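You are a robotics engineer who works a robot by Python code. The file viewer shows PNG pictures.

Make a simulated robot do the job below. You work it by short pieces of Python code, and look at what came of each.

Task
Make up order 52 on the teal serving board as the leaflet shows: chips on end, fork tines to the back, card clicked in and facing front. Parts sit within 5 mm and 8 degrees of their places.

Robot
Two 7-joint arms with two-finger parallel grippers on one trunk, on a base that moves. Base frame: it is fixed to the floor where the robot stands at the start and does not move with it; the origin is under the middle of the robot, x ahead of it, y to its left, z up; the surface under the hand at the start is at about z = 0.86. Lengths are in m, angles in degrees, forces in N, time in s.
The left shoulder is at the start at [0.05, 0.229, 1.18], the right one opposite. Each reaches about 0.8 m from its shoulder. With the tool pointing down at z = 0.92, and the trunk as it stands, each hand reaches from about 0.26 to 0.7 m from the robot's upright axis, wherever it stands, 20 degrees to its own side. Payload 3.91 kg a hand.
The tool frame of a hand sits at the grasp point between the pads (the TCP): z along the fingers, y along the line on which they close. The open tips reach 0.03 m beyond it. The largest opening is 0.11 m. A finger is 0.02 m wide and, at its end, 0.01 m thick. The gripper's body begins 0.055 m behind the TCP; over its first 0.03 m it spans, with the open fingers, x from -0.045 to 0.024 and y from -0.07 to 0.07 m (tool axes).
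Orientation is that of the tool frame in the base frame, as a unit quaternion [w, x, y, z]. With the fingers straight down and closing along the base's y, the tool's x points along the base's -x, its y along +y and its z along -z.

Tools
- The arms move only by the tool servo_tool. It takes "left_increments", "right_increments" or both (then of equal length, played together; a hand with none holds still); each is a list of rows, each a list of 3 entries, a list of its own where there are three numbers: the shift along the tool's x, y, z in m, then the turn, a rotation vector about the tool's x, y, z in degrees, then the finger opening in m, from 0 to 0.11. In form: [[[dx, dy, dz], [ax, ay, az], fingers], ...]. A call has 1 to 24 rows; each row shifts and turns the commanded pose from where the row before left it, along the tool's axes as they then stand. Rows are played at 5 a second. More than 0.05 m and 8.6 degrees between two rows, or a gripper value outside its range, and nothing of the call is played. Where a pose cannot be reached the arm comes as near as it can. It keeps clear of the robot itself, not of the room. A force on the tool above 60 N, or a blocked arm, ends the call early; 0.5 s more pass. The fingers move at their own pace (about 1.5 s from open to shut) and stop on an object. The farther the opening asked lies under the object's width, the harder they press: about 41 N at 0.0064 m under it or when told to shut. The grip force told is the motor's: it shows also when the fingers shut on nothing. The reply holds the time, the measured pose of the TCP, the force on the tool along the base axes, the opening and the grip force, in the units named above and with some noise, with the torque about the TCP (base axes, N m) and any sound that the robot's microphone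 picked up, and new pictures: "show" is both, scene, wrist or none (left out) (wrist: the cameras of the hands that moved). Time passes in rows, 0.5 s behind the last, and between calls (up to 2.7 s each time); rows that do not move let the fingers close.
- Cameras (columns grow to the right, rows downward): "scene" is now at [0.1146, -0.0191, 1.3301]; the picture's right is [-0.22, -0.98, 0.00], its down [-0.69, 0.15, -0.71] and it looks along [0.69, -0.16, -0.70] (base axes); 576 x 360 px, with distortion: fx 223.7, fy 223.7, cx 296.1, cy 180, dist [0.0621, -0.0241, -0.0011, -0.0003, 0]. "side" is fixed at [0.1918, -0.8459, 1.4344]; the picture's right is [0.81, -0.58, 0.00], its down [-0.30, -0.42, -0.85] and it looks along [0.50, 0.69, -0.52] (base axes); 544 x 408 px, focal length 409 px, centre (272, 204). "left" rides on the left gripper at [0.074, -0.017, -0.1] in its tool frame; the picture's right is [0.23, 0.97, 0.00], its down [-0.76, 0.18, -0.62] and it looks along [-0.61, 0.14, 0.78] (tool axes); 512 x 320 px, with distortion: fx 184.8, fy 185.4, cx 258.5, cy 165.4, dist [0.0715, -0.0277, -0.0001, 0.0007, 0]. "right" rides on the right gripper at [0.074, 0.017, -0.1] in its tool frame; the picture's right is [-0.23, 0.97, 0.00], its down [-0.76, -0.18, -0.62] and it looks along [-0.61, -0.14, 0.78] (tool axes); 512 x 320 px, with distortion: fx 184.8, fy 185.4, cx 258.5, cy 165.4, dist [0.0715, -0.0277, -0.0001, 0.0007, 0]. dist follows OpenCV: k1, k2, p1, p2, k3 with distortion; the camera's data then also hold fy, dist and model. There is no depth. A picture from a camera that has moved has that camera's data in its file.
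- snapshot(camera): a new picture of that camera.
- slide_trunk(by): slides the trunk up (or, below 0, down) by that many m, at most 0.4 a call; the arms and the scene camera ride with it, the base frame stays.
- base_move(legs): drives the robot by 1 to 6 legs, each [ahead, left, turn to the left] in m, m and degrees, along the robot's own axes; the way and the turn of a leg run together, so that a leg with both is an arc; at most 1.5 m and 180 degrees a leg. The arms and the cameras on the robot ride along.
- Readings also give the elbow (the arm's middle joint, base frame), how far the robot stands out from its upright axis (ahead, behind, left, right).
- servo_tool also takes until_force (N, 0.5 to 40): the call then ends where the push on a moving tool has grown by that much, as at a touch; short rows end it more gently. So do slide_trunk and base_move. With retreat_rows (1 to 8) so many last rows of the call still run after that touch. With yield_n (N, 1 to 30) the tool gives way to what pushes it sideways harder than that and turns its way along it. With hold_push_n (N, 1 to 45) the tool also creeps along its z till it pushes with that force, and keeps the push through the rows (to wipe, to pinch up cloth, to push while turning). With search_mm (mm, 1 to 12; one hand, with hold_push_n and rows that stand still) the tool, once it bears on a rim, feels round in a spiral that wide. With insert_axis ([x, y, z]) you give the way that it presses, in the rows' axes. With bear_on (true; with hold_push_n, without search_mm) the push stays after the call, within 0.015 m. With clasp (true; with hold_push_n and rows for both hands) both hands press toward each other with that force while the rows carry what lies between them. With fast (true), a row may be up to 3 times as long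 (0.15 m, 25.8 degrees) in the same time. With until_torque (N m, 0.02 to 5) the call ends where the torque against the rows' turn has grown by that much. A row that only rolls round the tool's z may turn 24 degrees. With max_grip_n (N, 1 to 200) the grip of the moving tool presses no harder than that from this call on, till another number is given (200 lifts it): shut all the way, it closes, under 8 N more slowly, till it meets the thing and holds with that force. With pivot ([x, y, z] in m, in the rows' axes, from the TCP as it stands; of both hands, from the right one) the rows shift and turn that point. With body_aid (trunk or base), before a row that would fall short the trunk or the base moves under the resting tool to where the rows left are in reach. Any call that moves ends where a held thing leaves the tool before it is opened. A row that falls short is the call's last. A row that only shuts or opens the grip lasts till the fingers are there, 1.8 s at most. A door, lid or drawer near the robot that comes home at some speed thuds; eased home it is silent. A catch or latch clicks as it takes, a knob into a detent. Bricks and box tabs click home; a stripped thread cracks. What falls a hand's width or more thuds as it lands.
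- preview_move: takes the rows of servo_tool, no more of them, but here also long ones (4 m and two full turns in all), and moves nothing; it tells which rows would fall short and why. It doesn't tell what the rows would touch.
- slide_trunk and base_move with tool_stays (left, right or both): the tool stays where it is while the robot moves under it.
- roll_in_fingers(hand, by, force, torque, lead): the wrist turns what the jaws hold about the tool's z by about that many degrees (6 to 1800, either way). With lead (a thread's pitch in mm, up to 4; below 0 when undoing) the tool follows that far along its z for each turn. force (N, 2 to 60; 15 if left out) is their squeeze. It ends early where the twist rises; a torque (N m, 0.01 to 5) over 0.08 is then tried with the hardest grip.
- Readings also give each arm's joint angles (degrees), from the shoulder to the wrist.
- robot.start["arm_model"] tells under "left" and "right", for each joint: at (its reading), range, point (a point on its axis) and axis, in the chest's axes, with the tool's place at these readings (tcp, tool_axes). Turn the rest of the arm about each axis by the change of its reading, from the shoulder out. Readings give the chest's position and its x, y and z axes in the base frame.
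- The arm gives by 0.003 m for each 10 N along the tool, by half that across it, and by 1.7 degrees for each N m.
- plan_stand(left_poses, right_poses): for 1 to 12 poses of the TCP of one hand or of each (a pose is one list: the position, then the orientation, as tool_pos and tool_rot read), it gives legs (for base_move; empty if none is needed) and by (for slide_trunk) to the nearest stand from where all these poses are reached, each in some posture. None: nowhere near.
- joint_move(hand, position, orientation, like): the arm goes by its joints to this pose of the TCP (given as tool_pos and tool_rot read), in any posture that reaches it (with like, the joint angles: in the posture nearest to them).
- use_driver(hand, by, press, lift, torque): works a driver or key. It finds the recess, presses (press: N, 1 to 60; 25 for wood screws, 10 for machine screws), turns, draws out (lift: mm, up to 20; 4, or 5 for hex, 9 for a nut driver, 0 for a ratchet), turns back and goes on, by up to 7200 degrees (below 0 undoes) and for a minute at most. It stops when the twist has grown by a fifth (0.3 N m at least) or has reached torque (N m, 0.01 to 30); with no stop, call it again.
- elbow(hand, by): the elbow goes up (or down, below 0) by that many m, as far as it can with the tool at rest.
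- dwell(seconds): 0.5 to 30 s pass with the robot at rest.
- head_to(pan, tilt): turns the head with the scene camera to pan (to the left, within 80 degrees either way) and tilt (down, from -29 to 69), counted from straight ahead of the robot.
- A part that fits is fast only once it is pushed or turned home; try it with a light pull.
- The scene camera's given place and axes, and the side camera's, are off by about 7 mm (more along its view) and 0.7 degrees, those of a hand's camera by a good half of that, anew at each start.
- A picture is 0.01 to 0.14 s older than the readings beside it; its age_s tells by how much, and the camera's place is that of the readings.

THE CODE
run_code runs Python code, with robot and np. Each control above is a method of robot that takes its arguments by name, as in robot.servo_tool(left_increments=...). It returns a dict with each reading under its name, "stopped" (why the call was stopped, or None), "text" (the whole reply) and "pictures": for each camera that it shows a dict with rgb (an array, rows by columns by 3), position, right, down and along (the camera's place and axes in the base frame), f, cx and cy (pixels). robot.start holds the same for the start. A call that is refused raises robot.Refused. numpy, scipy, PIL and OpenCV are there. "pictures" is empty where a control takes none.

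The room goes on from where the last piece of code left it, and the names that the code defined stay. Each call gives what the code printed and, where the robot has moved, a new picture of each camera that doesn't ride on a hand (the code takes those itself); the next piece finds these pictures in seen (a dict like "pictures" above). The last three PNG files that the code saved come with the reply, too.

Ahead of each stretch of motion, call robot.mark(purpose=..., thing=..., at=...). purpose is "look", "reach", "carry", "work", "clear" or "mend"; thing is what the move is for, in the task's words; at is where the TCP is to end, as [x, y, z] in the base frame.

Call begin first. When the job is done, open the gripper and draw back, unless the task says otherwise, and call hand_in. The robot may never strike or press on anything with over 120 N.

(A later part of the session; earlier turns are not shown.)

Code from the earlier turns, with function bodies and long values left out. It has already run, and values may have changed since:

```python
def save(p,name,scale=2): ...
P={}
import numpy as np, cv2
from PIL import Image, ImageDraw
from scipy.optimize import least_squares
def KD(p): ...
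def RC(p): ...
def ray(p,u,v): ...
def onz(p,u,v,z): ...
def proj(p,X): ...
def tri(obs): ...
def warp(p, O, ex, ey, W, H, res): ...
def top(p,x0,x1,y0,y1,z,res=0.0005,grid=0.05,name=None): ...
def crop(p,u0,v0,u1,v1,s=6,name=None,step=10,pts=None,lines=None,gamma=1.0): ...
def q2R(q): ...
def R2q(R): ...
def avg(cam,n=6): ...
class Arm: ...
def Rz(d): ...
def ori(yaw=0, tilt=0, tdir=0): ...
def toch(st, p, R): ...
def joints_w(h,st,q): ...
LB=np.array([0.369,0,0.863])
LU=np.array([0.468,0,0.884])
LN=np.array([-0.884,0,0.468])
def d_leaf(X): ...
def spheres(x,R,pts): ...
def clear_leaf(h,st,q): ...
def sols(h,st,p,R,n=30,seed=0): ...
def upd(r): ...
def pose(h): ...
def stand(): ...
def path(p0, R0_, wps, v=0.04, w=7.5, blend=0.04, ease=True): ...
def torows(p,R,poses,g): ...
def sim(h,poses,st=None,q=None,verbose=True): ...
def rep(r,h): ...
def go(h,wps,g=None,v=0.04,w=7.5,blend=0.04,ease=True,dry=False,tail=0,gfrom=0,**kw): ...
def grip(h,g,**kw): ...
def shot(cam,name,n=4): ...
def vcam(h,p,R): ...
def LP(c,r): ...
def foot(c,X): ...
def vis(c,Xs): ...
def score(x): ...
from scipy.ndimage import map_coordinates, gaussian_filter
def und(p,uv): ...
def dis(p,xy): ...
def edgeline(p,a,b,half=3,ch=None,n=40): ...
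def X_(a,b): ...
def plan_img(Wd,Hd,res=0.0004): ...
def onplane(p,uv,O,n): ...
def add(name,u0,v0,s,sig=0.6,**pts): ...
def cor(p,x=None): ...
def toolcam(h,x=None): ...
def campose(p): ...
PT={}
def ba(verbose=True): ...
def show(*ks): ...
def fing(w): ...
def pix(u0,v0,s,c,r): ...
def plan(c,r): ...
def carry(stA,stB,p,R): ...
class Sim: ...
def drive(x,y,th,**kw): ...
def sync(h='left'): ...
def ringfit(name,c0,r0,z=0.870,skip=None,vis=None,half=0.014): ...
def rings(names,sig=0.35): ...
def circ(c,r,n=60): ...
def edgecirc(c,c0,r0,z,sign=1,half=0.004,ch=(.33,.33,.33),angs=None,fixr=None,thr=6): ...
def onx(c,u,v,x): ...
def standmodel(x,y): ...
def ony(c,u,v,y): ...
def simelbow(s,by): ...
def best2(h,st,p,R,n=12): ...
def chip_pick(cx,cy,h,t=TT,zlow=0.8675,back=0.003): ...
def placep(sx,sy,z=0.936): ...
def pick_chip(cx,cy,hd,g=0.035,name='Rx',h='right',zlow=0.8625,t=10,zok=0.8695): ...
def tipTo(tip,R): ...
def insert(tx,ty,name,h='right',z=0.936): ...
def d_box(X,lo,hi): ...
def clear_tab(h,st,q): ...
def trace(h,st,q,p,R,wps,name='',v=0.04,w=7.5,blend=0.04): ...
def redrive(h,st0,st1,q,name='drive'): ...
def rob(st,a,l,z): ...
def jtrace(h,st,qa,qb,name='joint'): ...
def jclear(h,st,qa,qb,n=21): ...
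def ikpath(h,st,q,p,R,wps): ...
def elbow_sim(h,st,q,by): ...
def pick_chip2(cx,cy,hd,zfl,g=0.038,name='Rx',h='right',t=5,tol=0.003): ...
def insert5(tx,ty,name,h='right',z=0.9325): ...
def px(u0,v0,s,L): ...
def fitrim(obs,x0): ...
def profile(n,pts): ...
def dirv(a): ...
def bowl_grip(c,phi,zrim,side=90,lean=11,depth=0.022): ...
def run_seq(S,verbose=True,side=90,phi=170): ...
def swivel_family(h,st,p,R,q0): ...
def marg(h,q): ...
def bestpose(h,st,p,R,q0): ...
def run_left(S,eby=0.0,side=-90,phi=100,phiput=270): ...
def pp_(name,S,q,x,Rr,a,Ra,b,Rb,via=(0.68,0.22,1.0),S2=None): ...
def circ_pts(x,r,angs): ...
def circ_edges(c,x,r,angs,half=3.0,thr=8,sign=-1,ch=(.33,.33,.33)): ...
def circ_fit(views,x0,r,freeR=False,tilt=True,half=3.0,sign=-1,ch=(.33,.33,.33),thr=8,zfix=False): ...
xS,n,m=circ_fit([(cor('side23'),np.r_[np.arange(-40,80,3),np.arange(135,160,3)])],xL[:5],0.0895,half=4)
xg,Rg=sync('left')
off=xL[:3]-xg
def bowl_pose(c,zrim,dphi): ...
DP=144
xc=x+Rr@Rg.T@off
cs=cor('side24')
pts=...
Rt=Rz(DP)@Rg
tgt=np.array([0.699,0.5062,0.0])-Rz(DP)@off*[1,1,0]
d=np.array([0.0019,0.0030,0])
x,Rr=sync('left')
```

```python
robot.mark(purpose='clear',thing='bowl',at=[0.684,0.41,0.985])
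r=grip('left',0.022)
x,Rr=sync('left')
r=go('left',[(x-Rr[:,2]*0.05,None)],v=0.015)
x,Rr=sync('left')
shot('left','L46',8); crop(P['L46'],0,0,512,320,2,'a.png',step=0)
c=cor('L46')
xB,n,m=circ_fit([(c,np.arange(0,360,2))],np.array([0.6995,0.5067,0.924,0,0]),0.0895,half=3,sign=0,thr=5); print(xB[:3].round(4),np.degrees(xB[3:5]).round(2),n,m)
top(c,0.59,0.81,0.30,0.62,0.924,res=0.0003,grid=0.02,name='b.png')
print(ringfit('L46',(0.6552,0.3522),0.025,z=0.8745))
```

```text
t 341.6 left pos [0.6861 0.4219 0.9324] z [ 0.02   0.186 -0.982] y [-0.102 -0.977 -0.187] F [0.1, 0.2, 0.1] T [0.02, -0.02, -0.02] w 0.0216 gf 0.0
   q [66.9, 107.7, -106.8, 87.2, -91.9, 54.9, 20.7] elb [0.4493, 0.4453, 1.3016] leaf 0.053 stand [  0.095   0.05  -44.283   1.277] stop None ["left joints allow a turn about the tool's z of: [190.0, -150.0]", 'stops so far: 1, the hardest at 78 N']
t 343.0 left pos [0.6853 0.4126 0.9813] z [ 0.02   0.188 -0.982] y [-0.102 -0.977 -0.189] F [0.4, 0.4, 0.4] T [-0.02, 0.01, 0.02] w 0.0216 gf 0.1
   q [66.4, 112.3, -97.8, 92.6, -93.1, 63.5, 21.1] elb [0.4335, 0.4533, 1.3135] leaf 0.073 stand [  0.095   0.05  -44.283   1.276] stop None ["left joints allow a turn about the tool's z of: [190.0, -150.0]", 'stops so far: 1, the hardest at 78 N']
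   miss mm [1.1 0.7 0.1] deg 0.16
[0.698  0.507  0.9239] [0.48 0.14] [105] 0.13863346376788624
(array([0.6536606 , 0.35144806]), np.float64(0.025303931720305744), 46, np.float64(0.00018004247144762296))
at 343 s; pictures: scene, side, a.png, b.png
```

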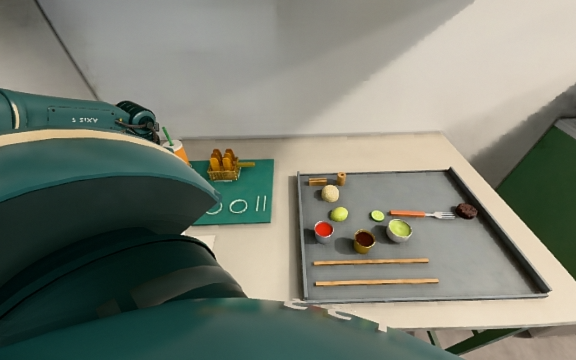

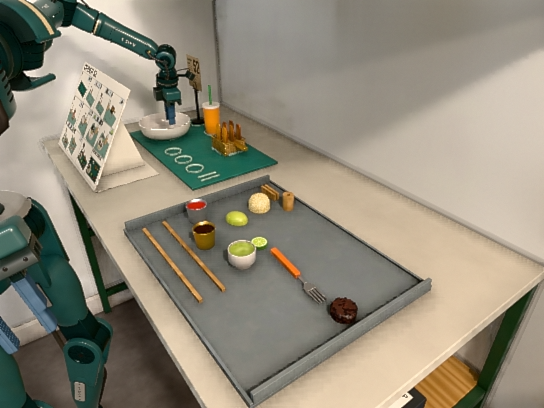

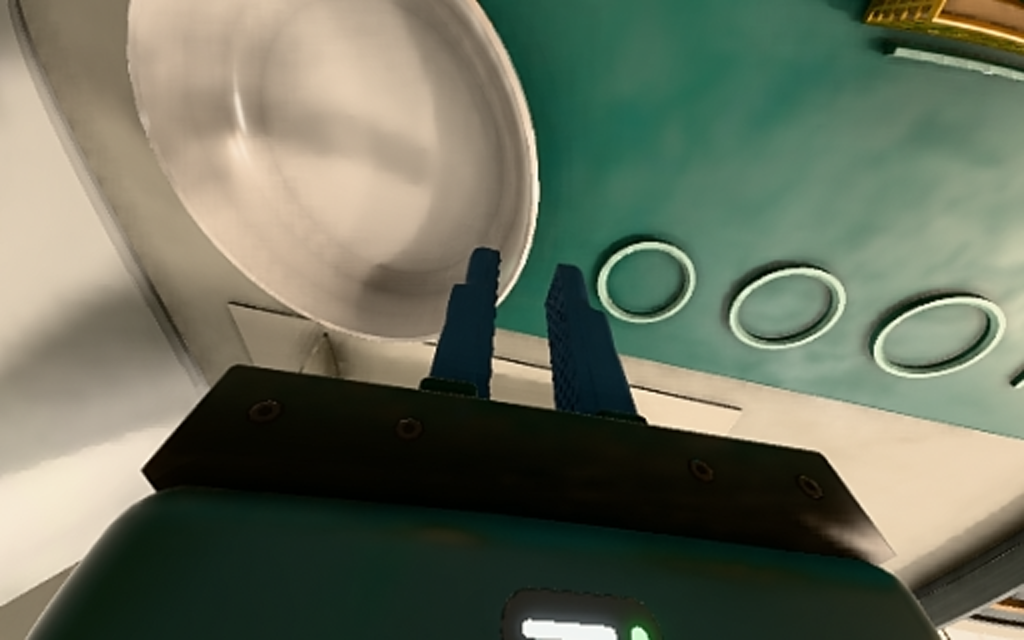

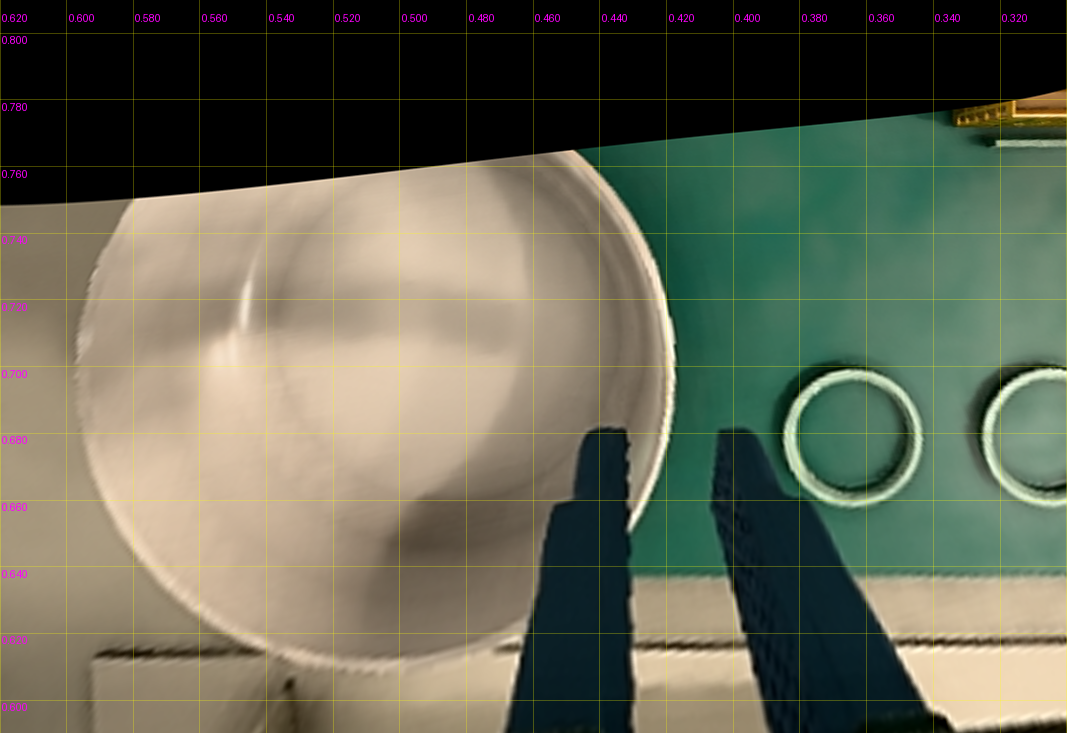

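```python
cands=[]
Xp=LB+LU*0.045+np.array([0,0.30,0])
for n in P:
    c=P[n]
    if 'position' not in c: continue
    uv=proj(c,[Xp,Xp+[0,0.01,0],Xp+LU*0.01]); H,Wd=c['rgb'].shape[:2]
    if 0<uv[0,0]<Wd and 0<uv[0,1]<H and (np.array(c['position'])-Xp)@LN>0:
        a,b=uv[1]-uv[0],uv[2]-uv[0]; cands.append((np.sqrt(abs(a[0]*b[1]-a[1]*b[0])),n,uv[0].round(0).tolist()))
cands.sort(reverse=True); print(cands[:10])
import os; print(sorted(os.listdir('/workdir')))
```

```text
[(np.float64(15.206521092450023), 'L2', [418.0, 76.0]), (np.float64(5.493928789398402), 'left', [357.0, 56.0]), (np.float64(5.4242434057129), 'R51', [86.0, 130.0]), (np.float64(5.365905403919748), 'scene', [101.0, 266.0]), (np.float64(5.269438685997235), 'L37', [347.0, 57.0]), (np.float64(5.269438685997235), 'L36', [347.0, 57.0]), (np.float64(5.144142263781227), 'S14', [70.0, 358.0]), (np.float64(5.000778616843038), 'S23', [131.0, 288.0]), (np.float64(4.832309318206654), 'S10', [190.0, 332.0]), (np.float64(4.830960665410638), 'S8', [190.0, 333.0])]
['P.pkl', 'b.py', 'h.py', 'k.py', 'm.py', 'pics', 'runs']
at 343 s; pictures: none, as the robot has not moved
```

```python
c=cor('L2')
LUu=(PT['lTR']-PT['lBR']); LUu[1]=0; LUu/=np.linalg.norm(LUu)
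def leafview(c,y1,y0,s0,s1,res,name):
    O=PT['lBR']+LUu*s1; O[1]=y1
    im=Image.fromarray(warp(c,O,[0,-1,0],-LUu,int((y1-y0)/res),int((s1-s0)/res),res)); im.save(name); return im
leafview(c,0.36,0.245,0.0,0.085,0.0001,'a.png')
leafview(c,0.665,0.245,0.0,0.30,0.00036,'b.png')
leafview(c,0.46,0.245,0.0,0.175,0.0002,'c.png')
```

```text
at 343 s; pictures: a.png, b.png, c.png
```

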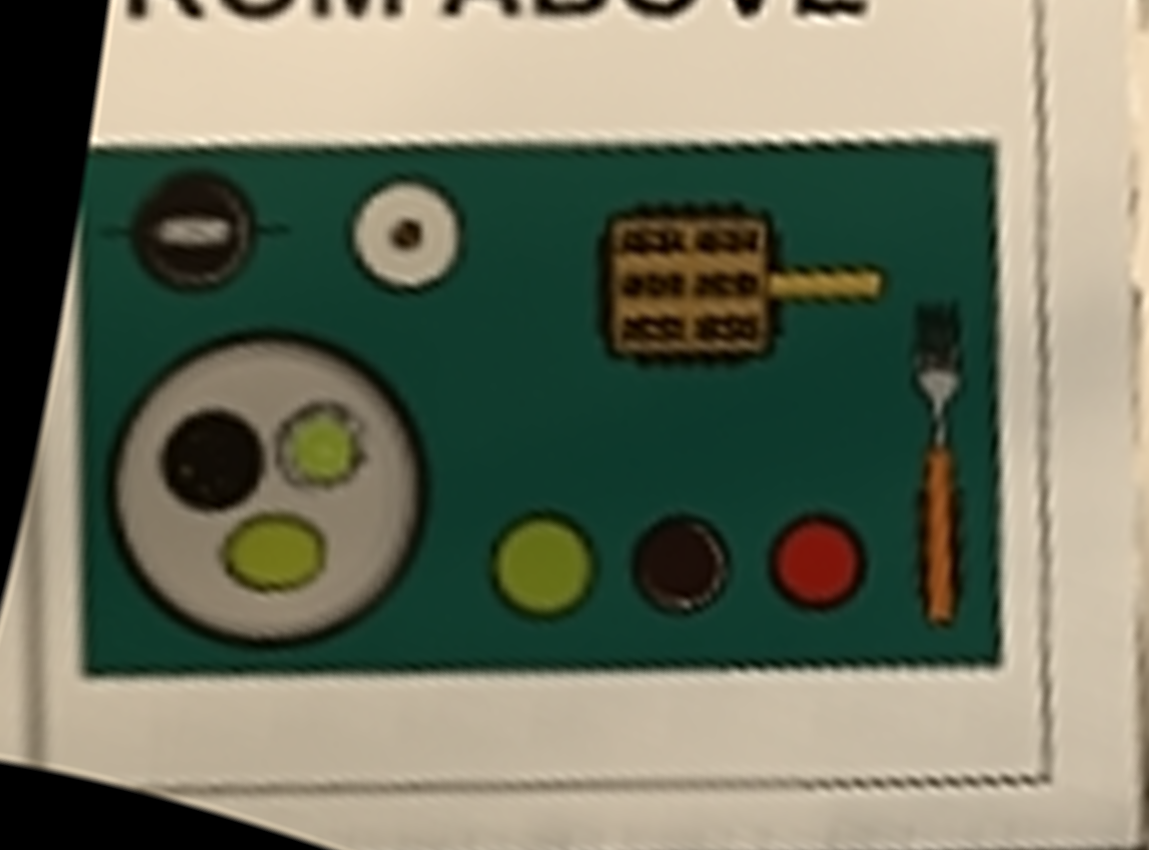

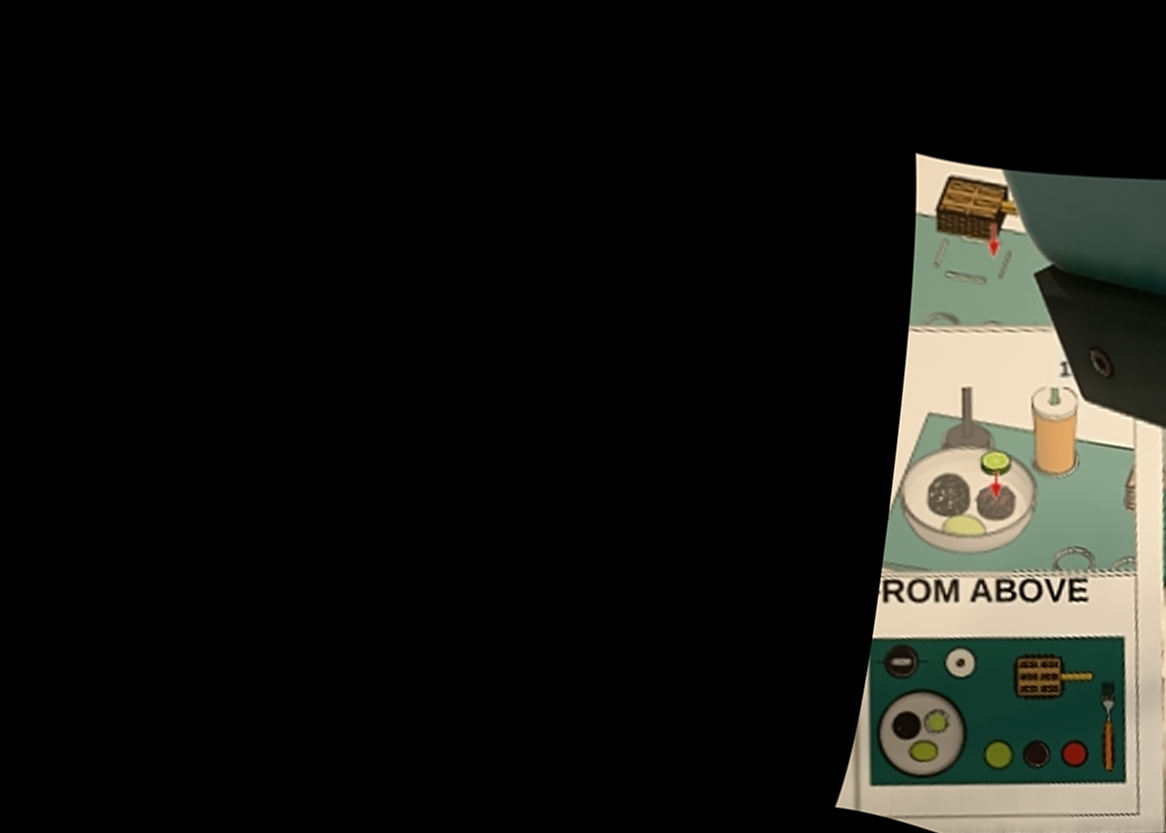

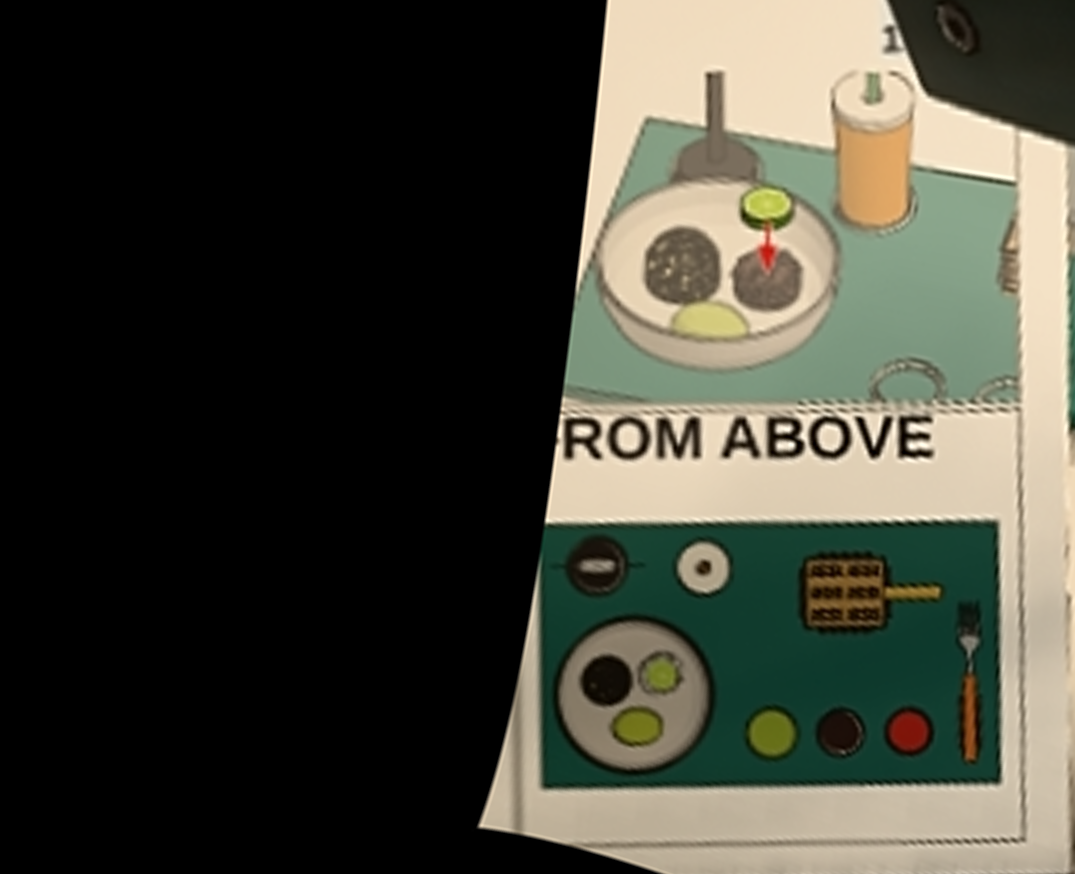

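```python
x,Rr=sync('left')
Ra=ori(123,0,0)
W=[(np.array([0.68,0.22,1.02]),ori(160,5,80)),(tipTo([0.612,-0.10,0.96],Ra),Ra),(tipTo([0.609,-0.113,0.918],Ra),Ra)]
go('left',W,dry=True)
robot.mark(purpose='reach',thing='avocado',at=[0.609,-0.113,0.902])
r=go('left',W,g=0.06)
x,Rr=sync('left'); print(x)
shot('left','L47',6); crop(P['L47'],100,0,420,240,3,'a.png')
top(cor('L47'),0.56,0.66,-0.165,-0.06,0.875,res=0.000125,grid=0.01,name='b.png')
crop(P['side21'],218,200,278,240,16,'c.png')
```

```text
sim n 16 err 0.0000 marg 31 leaf 0.054 q [  69.   47.  -86.   92. -105.   80.   33.] elbow [0.591 0.181 1.197]
every row is in reach
t 346.7 left pos [ 0.6061 -0.1124  0.9508] z [-0.001  0.003 -1.   ] y [-0.841 -0.541 -0.001] F [0.3, 1.1, 0.1] T [0.03, -0.02, 0.01] w 0.0597 gf 0.0
   q [70.8, 47.0, -87.3, 92.6, -103.6, 79.5, 33.7] elb [0.5945, 0.1823, 1.1998] leaf 0.055 stand [  0.095   0.05  -44.283   1.274] stop None ["left joints allow a turn about the tool's z of: [200.0, -140.0]", 'stops so far: 1, the hardest at 78 N']
   miss mm [-2.9  0.6  2.8] deg 0.28
[ 0.60766507 -0.11103151  0.95114997]
at 347 s; pictures: scene, side, a.png, b.png, c.png
```

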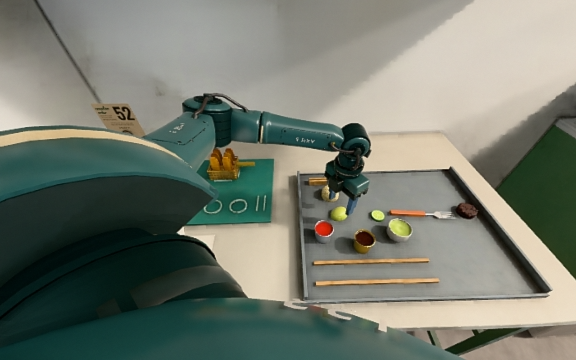

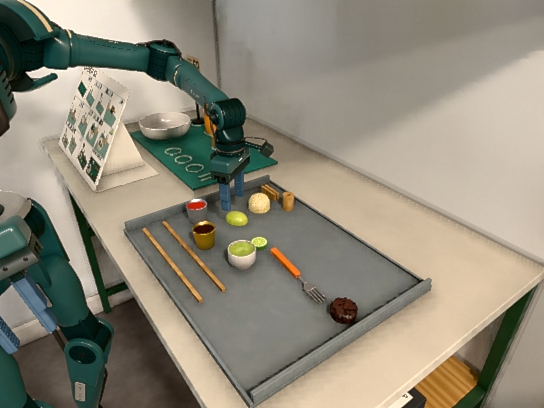

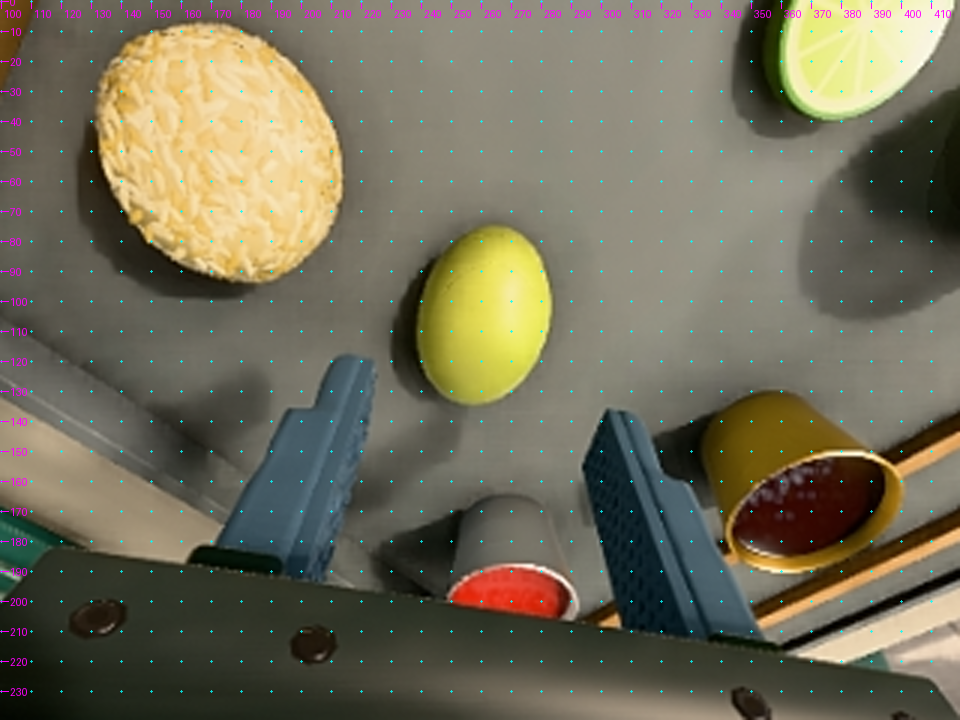

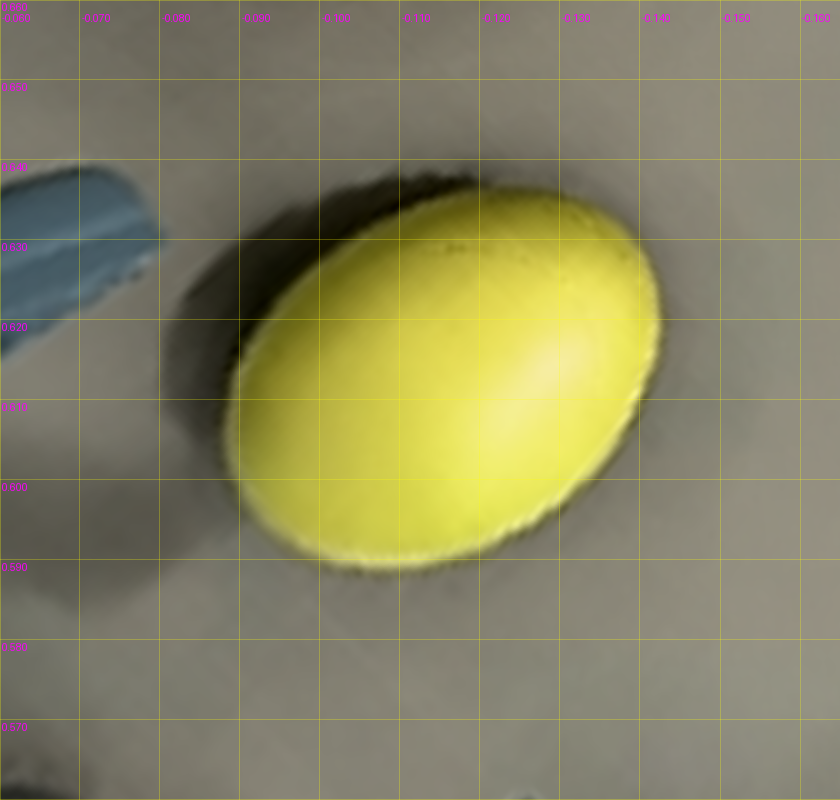

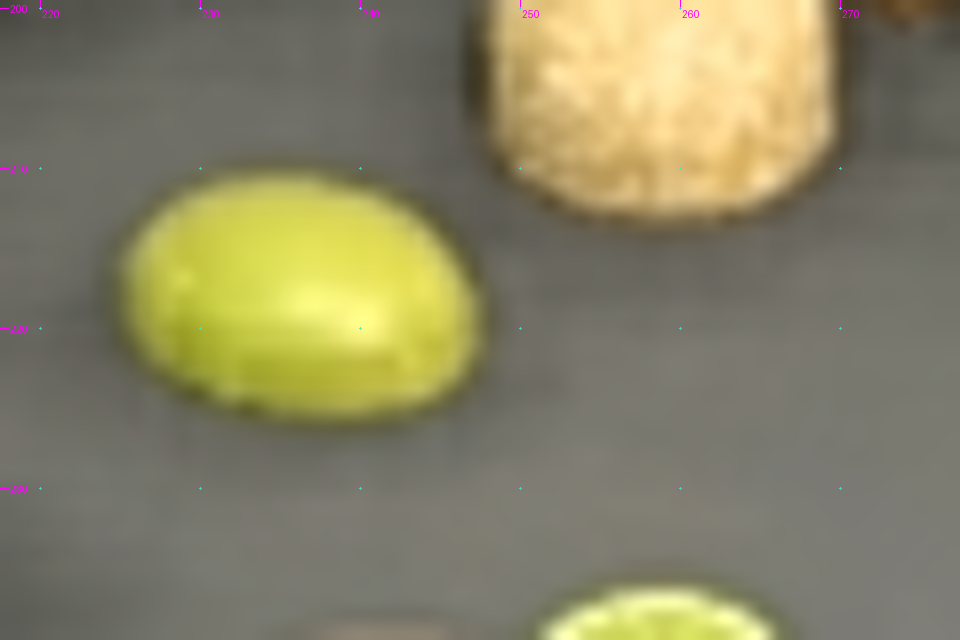

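```python
def silhouette(n,X,score,thr,rad=0.05,ups=4):
    c=cor(n); uv=proj(c,X)[0]; img=c['rgb'].astype(np.float32)
    big=cv2.resize(img,None,fx=ups,fy=ups,interpolation=cv2.INTER_CUBIC); m=(score(big)>thr).astype(np.uint8)
    m=cv2.morphologyEx(m,cv2.MORPH_OPEN,np.ones((5,5),np.uint8))
    k,lab=cv2.connectedComponents(m); l=lab[int((uv[1]+.5)*ups),int((uv[0]+.5)*ups)]
    cs,_=cv2.findContours((lab==l).astype(np.uint8),cv2.RETR_EXTERNAL,cv2.CHAIN_APPROX_NONE)
    ct=max(cs,key=len)[:,0,:].astype(float); ct=(ct+.5)/ups-.5
    ct=ct[np.linspace(0,len(ct)-1,70).astype(int)]
    H,Wd=img.shape[:2]; return ct[(ct[:,0]>1)&(ct[:,1]>1)&(ct[:,0]<Wd-2)&(ct[:,1]<H-2)]
sc_av=lambda im:(im[...,1]-im[...,2])/(im[...,1]+25)
views=['L47','R18','R9','side21']
SIL={n:silhouette(n,[0.611,-0.114,0.88],sc_av,0.2) for n in views}
def ell_res(x,n,zfl=0.8665):
    c=cor(n); out=[]; M=np.diag(1/x[3:6])@Rz(-x[6])
    for u,v in SIL[n]:
        o,d=ray(c,u,v); oo=M@(o-x[:3]); dd=M@d; t=-(oo@dd)/(dd@dd); t=min(t,(zfl-o[2])/d[2])
        out.append((np.linalg.norm(oo+t*dd)-1)*0.022)
    return np.array(out)
def fe(x):
    r=[]
    for i,n in enumerate(views):
        y=x[:7].copy()
        if i: y[:2]+=x[5+2*i:7+2*i]; r.append(x[5+2*i:7+2*i]*0.3)
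        r.append(ell_res(y,n))
    return np.concatenate(r)
s=least_squares(fe,[0.611,-0.114,0.875,0.029,0.021,0.018,-57]+[0]*6,loss='soft_l1',f_scale=0.0004,x_scale=[.01]*6+[10]+[.01]*6); AV=s.x[:7]
print(s.x.round(4),np.median(np.abs(s.fun)))
crop(P['L47'],225,65,295,145,10,'a.png',pts=SIL['L47'])
```

```text
[ 6.108000e-01 -1.137000e-01 -1.447279e+02  1.768300e+00  1.372100e+00
  1.456201e+02 -6.568150e+01 -0.000000e+00 -0.000000e+00 -0.000000e+00
  0.000000e+00  0.000000e+00 -0.000000e+00] 4.892640955256322e-07
at 347 s; pictures: a.png
```

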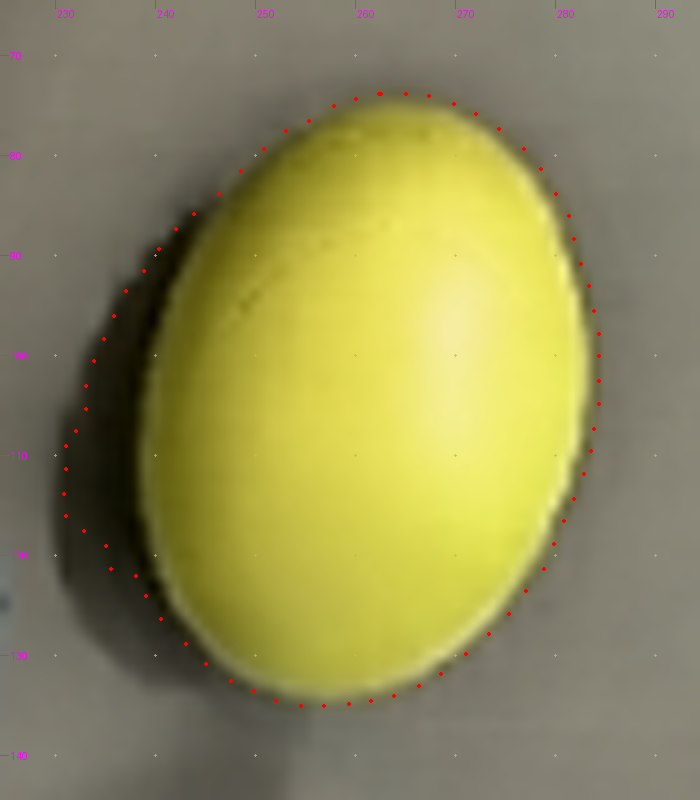

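```python
sc_av=lambda im:(im[...,1]-im[...,2])
SIL={n:silhouette(n,[0.611,-0.114,0.88],sc_av,48) for n in views}
lo=[0.59,-0.13,0.862,0.02,0.015,0.008,-90]+[-0.01]*6; hi=[0.63,-0.10,0.89,0.04,0.03,0.035,-30]+[0.01]*6
s=least_squares(fe,[0.611,-0.114,0.875,0.029,0.021,0.018,-57]+[0]*6,bounds=(lo,hi),loss='cauchy',f_scale=0.0004,x_scale=[.01]*6+[10]+[.01]*6); AV=s.x[:7]
print(s.x.round(4).tolist(),np.median(np.abs(s.fun)))
ims=[]
for n in views:
    u0,v0=(SIL[n].mean(0)-40).astype(int); ims.append(crop(P[n],max(u0,0),max(v0,0),u0+80,v0+80,4,pts=SIL[n],step=0))
im=Image.new('RGB',(1280,320)); [im.paste(a,(320*i,0)) for i,a in enumerate(ims)]; im.save('a.png')
```

```text
[0.6118, -0.1152, 0.8704, 0.0286, 0.0211, 0.0197, -59.5654, -0.0016, -0.0015, -0.0012, -0.0005, -0.0007, -0.0022] 0.0002189593672519312
at 347 s; pictures: a.png
```

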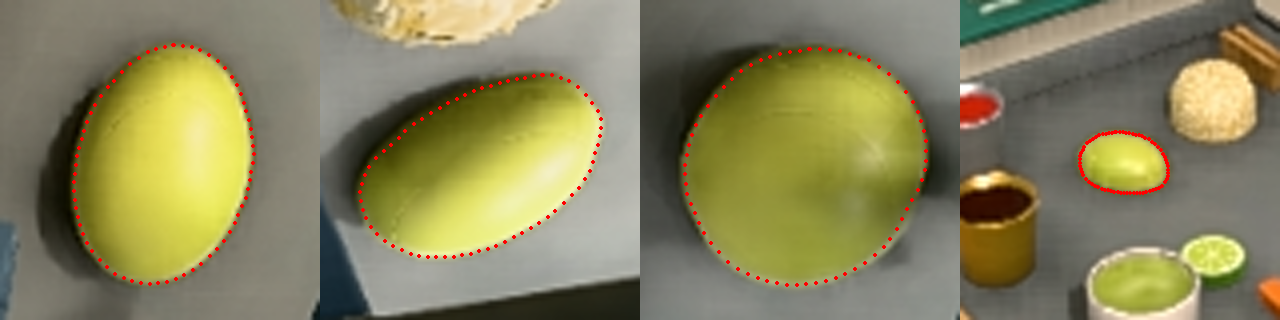

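```python
def profile2(n,pts,ctr,zrim):
    c=cor(n); hs=np.arange(0,0.056,0.002); out=[]
    for u,v in pts:
        o,d=ray(c,u,v); out.append([np.linalg.norm((o+d*(zrim-hh-o[2])/d[2])[:2]-ctr[:2]) for hh in hs])
    return hs,np.array(out)
cs=cor('side24')
xs,n,m=circ_fit([(cs,np.r_[np.arange(180,260,3),np.arange(-50,10,3)])],np.array([0.7045,0.507,0.947,0,0]),0.0895,half=1.5,sign=0,thr=2,tilt=False); print(xs.round(4),n,m)
sil=px(132,100,16,[(140,345),(165,405),(200,452),(260,492),(330,520),(400,535),(480,543),(560,541),(640,530),(720,510),(800,478),(860,437),(900,390),(925,320)])
hs,o=profile2('side24',sil,np.array([0.7045,0.5065]),0.9462)
sil3=px(190,210,7,[(145,595),(180,660),(240,725),(320,772),(410,800),(500,809),(600,798),(700,764),(780,708),(845,630),(880,550)])
hs,o3=profile2('side23',sil3,xS[:2],xS[2])
for hh,a,b in zip(hs,o.min(0),o3.min(0)): print('%.3f %.4f %.4f'%(hh,a,b),end=' | ')
c=cor('L46'); c2=dict(c); g=c['rgb'].astype(float).mean(2); g=np.clip(128+8*(g-gaussian_filter(g,5)),0,255).astype(np.uint8); c2['rgb']=np.dstack([g]*3)
top(c2,0.61,0.79,0.42,0.60,0.879,res=0.0002,grid=0.01,name='a.png')
```

```text
[0.6959 0.4847 0.9539 0.     0.     0.0895] [41] 0.13877310301890702
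0.000 0.0993 0.0900 | 0.002 0.0965 0.0894 | 0.004 0.0940 0.0888 | 0.006 0.0918 0.0882 | 0.008 0.0899 0.0877 | 0.010 0.0884 0.0873 | 0.012 0.0872 0.0869 | 0.014 0.0863 0.0865 | 0.016 0.0859 0.0862 | 0.018 0.0858 0.0860 | 0.020 0.0862 0.0857 | 0.022 0.0849 0.0849 | 0.024 0.0840 0.0842 | 0.026 0.0835 0.0835 | 0.028 0.0834 0.0828 | 0.030 0.0829 0.0819 | 0.032 0.0827 0.0808 | 0.034 0.0807 0.0796 | 0.036 0.0791 0.0785 | 0.038 0.0778 0.0771 | 0.040 0.0761 0.0754 | 0.042 0.0735 0.0736 | 0.044 0.0713 0.0719 | 0.046 0.0681 0.0702 | 0.048 0.0645 0.0684 | 0.050 0.0603 0.0666 | 0.052 0.0555 0.0648 | 0.054 0.0505 0.0630 |
at 347 s; pictures: a.png
```

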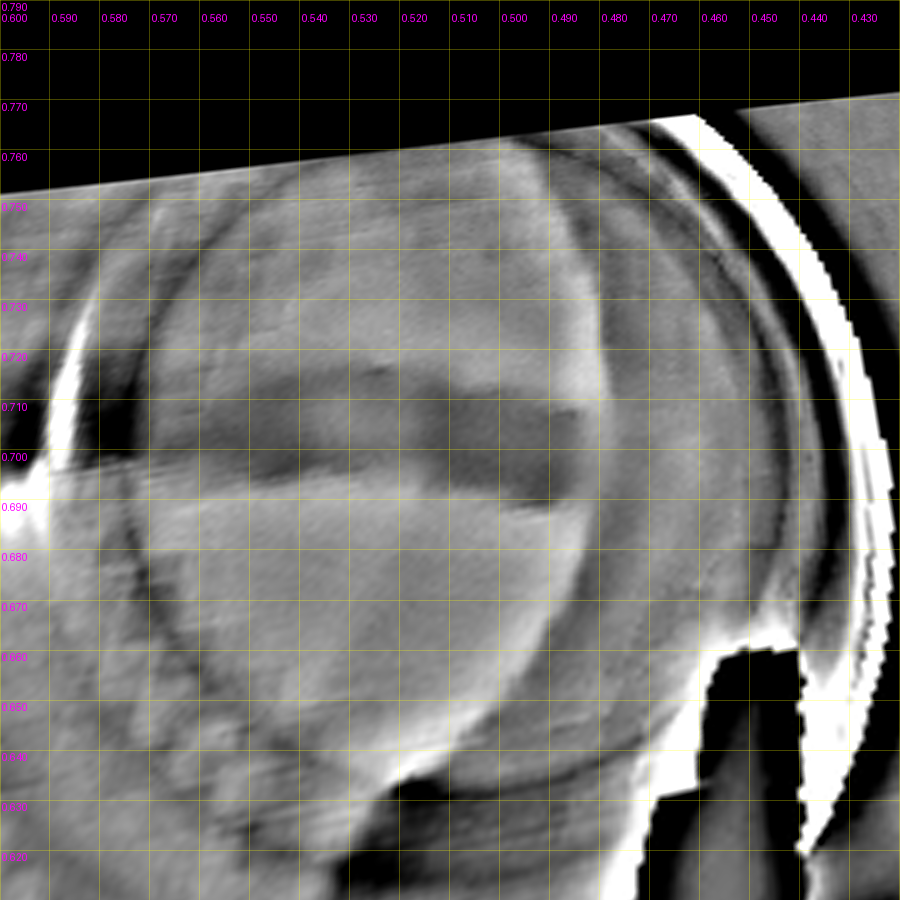

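```python
Ra=ori(120.4,0,0)
sync('left')
r=go('left',[(tipTo([AV[0],AV[1],0.895],Ra),Ra),(tipTo([AV[0],AV[1],0.869],Ra),Ra)],g=0.052,v=0.008,until_force=2.5,blend=0.005)
x,Rr=sync('left'); print('tip',x+Rr@[0,0,0.03])
shot('left','L48',4); crop(P['L48'],180,60,340,200,6,'a.png')
```

```text
t 349.2 left pos [ 0.6124 -0.1156  0.8989] z [ 0.002 -0.004 -1.   ] y [-0.862 -0.506 -0.   ] F [0.1, 0.2, 1.3] T [0.01, 0.01, 0.0] w 0.0516 gf 0.0
   q [66.1, 43.6, -88.9, 85.7, -106.7, 73.5, 29.1] elb [0.5857, 0.1694, 1.1773] leaf 0.047 stand [  0.095   0.05  -44.283   1.274] stop None ["left joints allow a turn about the tool's z of: [200.0, -150.0]", 'stops so far: 1, the hardest at 78 N']
   miss mm [ 0.6 -0.4 -0.1] deg 0.26
tip [ 0.61179774 -0.11655567  0.86675927]
at 349 s; pictures: scene, side, a.png
```

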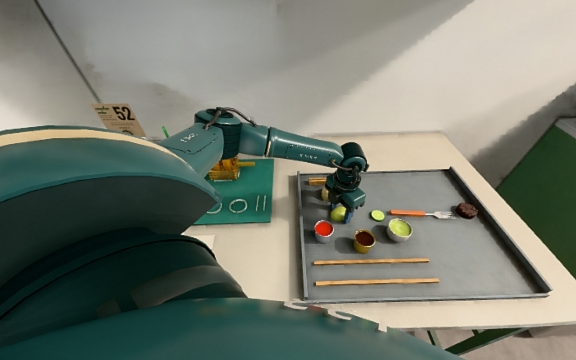

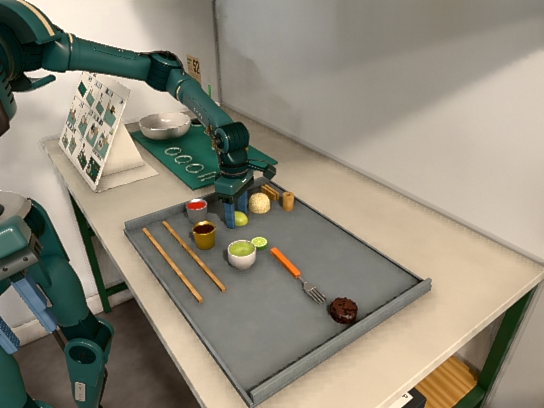

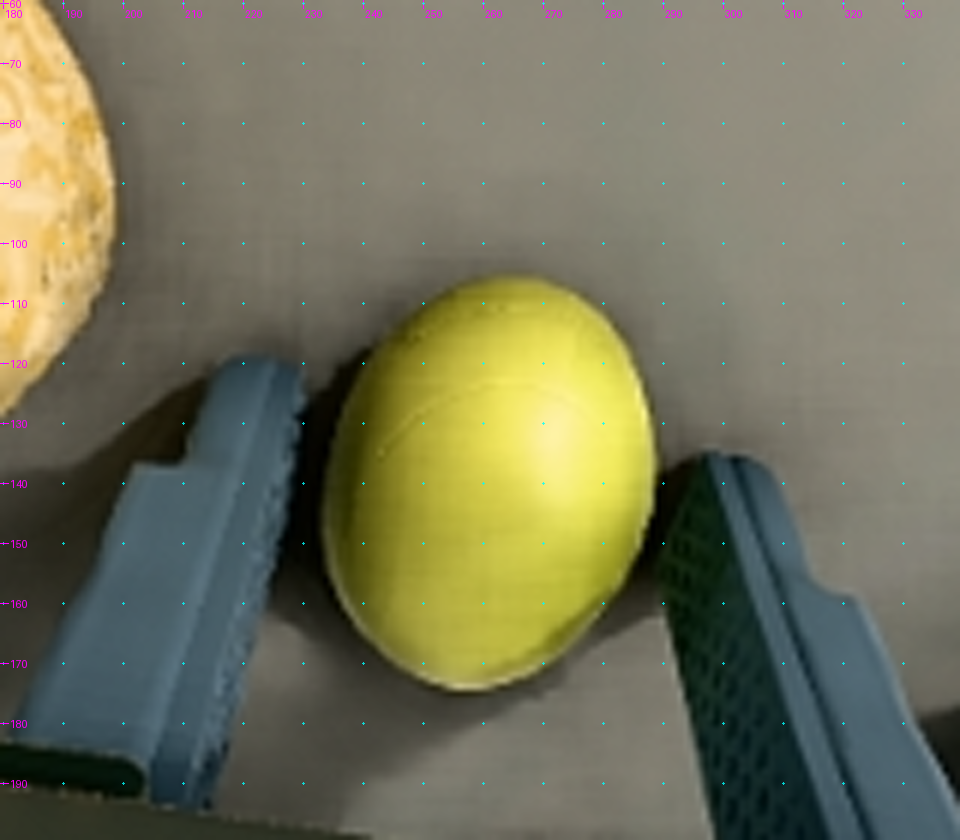

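```python
r=grip('left',0.0,max_grip_n=5)
shot('left','L49',4)
if 0.036<r['left_width']<0.046:
    robot.mark(purpose='carry',thing='avocado',at=[0.663,0.505,0.914])
    x,Rr=sync('left')
    r=go('left',[(x+[0,0,0.06],None)],v=0.015)
x,Rr=sync('left')
shot('left','L50',6)
a=crop(P['L49'],200,90,320,190,5); b=crop(P['L50'],200,90,320,190,5)
im=Image.new('RGB',(a.width*2,a.height)); im.paste(a,(0,0)); im.paste(b,(a.width,0)); im.save('a.png')
def fit_av(n,guess,thr=48,zfree=True):
    SIL[n]=silhouette(n,guess[:3]+[0,0,0.01],sc_av,thr)
    def f(y):
        xx=np.r_[y[:3],AV[3:6],y[3]]; return np.r_[ell_res(xx,n,zfl=y[2]-0.004),(y[2]-guess[2])*(0.3 if zfree else 100)]
    s=least_squares(f,guess,loss='cauchy',f_scale=0.0004,x_scale=[.01,.01,.01,10]); return s.x,np.median(np.abs(s.fun))
g_,m=fit_av('L50',np.array([x[0],x[1],x[2]-0.0265,-59.6])); print(g_.round(4),m,'in hand',(g_[:3]-x).round(4))
```

```text
t 350.1 left pos [ 0.6123 -0.1153  0.8991] z [ 0.002 -0.008 -1.   ] y [-0.862 -0.506  0.002] F [1.5, 0.2, -0.4] T [-0.03, 0.0, 0.01] w 0.0406 gf 2.7
   q [66.0, 43.8, -88.8, 86.0, -106.7, 73.1, 29.1] elb [0.5869, 0.1721, 1.1776] leaf 0.046 stand [  0.095   0.05  -44.283   1.274] stop None ["left joints allow a turn about the tool's z of: [200.0, -150.0]", 'stops so far: 1, the hardest at 78 N']
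t 351.8 left pos [ 0.6132 -0.1158  0.9573] z [ 0.004 -0.009 -1.   ] y [-0.862 -0.506  0.001] F [-0.6, -0.2, 0.1] T [0.0, 0.03, -0.01] w 0.0385 gf 5.8
   q [71.0, 46.7, -86.2, 91.8, -103.7, 79.9, 30.5] elb [0.5933, 0.1835, 1.2036] leaf 0.057 stand [  0.095   0.05  -44.283   1.274] stop None ["left joints allow a turn about the tool's z of: [200.0, -140.0]", 'stops so far: 1, the hardest at 78 N']
   miss mm [ 1.   1.8 -0.8] deg 0.19
[  0.6118  -0.1148   0.9254 -58.6218] 0.0005020257397608294 in hand [-0.0018  0.0019 -0.0316]
at 352 s; pictures: scene, side, a.png
```

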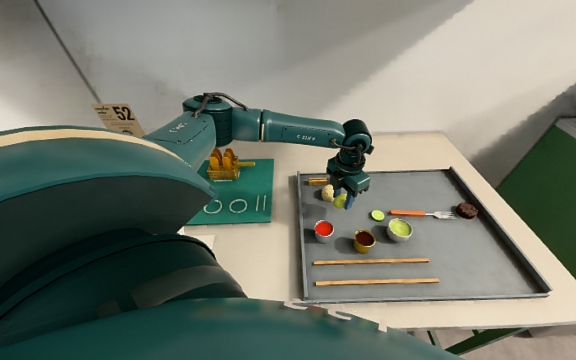

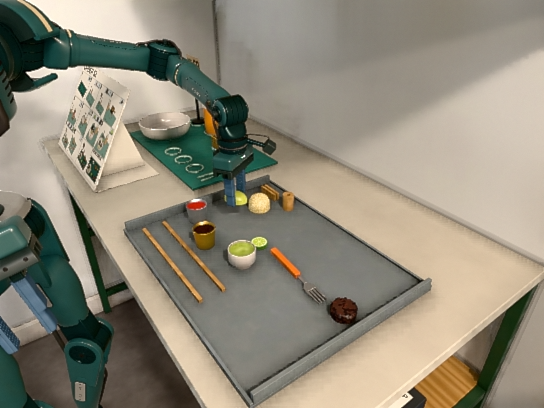

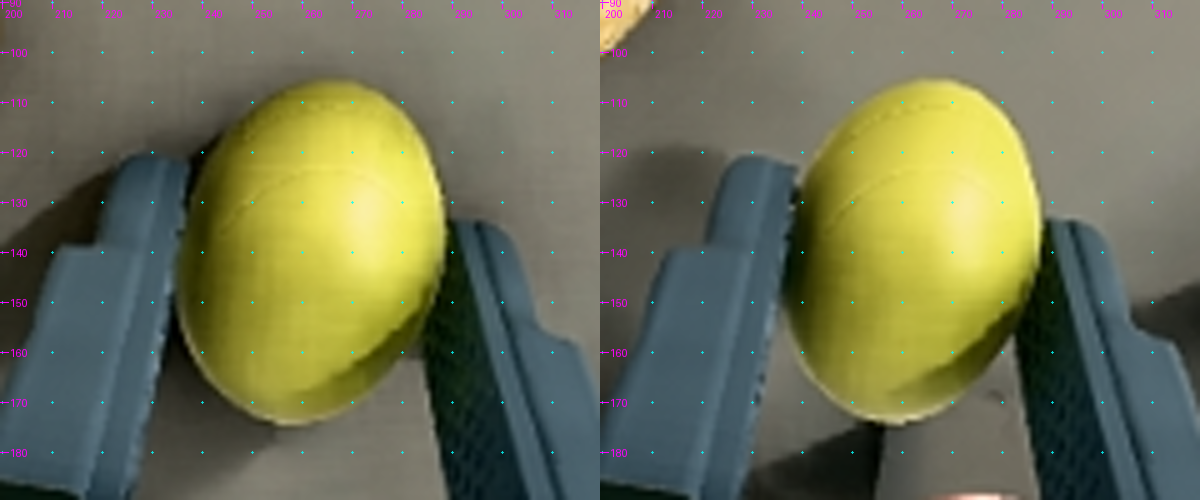

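```python
x49,R49=campose('L49')
g_,m=fit_av('L49',np.array([x49[0],x49[1],0.8700,-59.6]),zfree=False); offA=R49.T@(g_[:3]-x49); dyawA=g_[3]-np.degrees(np.arctan2(R49[1,0],R49[0,0])); print(g_.round(4),offA.round(4),dyawA)
Rb=ori(90-dyawA,0,0); tA=np.array([0.698-0.036,0.507-0.0025,0])
def tcp_for(t,R,off,z): p=np.array(t,float)-R@off; p[2]=z; return p
W=[(np.array([0.68,0.20,1.02]),ori(103,0,0)),(tcp_for(tA+[0.006,-0.03,0],Rb,offA,1.0),Rb),(tcp_for(tA,Rb,offA,0.96),Rb)]
sync('left')
go('left',W+[(tcp_for(tA,Rb,offA,0.912),Rb)],dry=True)
```

```text
[  0.6112  -0.1168   0.87   -58.4363] [-0.0014  0.0004  0.0281] 1.2241547335638643
sim n 19 err 0.0001 marg 23 leaf 0.024 q [  80.  112. -124.   70.  -69.   52.  -97.] elbow [0.424 0.459 1.28 ]
every row is in reach
at 352 s; pictures: scene, side
```

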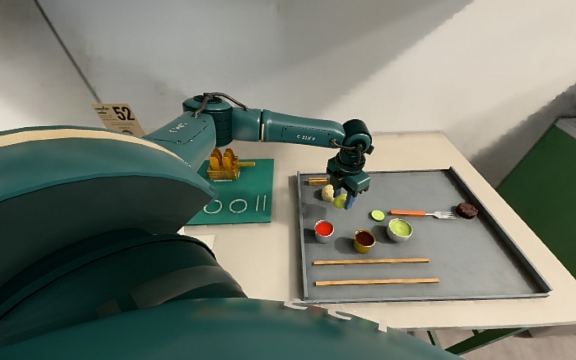

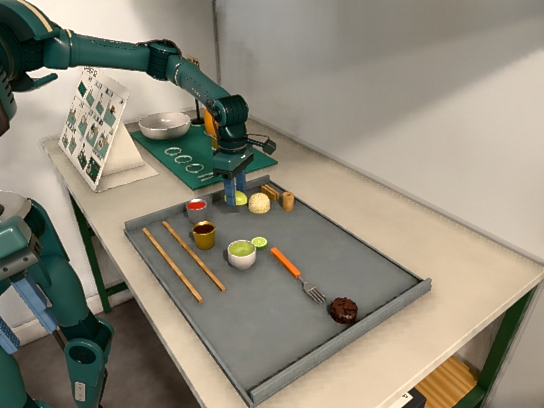

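```python
sync('left')
r=go('left',W)
x,Rr=sync('left'); print(x,Rr.round(3))
shot('left','L51',8); crop(P['L51'],0,0,512,320,2,'a.png',step=0)
def bowlfit(n,c0=(0.698,0.507,0.924),angs=np.arange(0,360,2),tilt=False):
    xB,k,m=circ_fit([(cor(n),angs)],np.array([*c0,0,0]),0.0895,half=3.5,sign=0,thr=4,tilt=tilt); print('bowl',xB[:3].round(4),np.degrees(xB[3:5]).round(2),k,round(m,2)); return xB
xB=bowlfit('L51')
top(cor('L51'),0.59,0.81,0.40,0.62,0.924,res=0.00025,grid=0.02,name='b.png')
shot('side','side27',6); crop(P['side27'],40,0,230,160,5,'c.png')
```

```text
t 355.9 left pos [0.6611 0.5034 0.9603] z [-0.006  0.003 -1.   ] y [-1.     0.02   0.006] F [-0.2, 0.4, -0.3] T [0.02, 0.01, 0.03] w 0.0385 gf 5.8
   q [77.4, 117.1, -112.2, 75.0, -74.3, 60.0, -94.3] elb [0.4029, 0.4722, 1.2973] leaf 0.049 stand [  0.096   0.05  -44.283   1.278] stop None ["left joints allow a turn about the tool's z of: [80.0, -330.0]", 'stops so far: 1, the hardest at 78 N']
   miss mm [-1.2  0.3  0.3] deg 0.37
[0.66065924 0.50366913 0.96188249] [[-0.022 -1.    -0.005]
 [-1.     0.022  0.004]
 [-0.004  0.005 -1.   ]]
bowl [0.6992 0.5081 0.9253] [ 0. -0.] [104] 0.1
at 356 s; pictures: scene, side, a.png, b.png, c.png
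```

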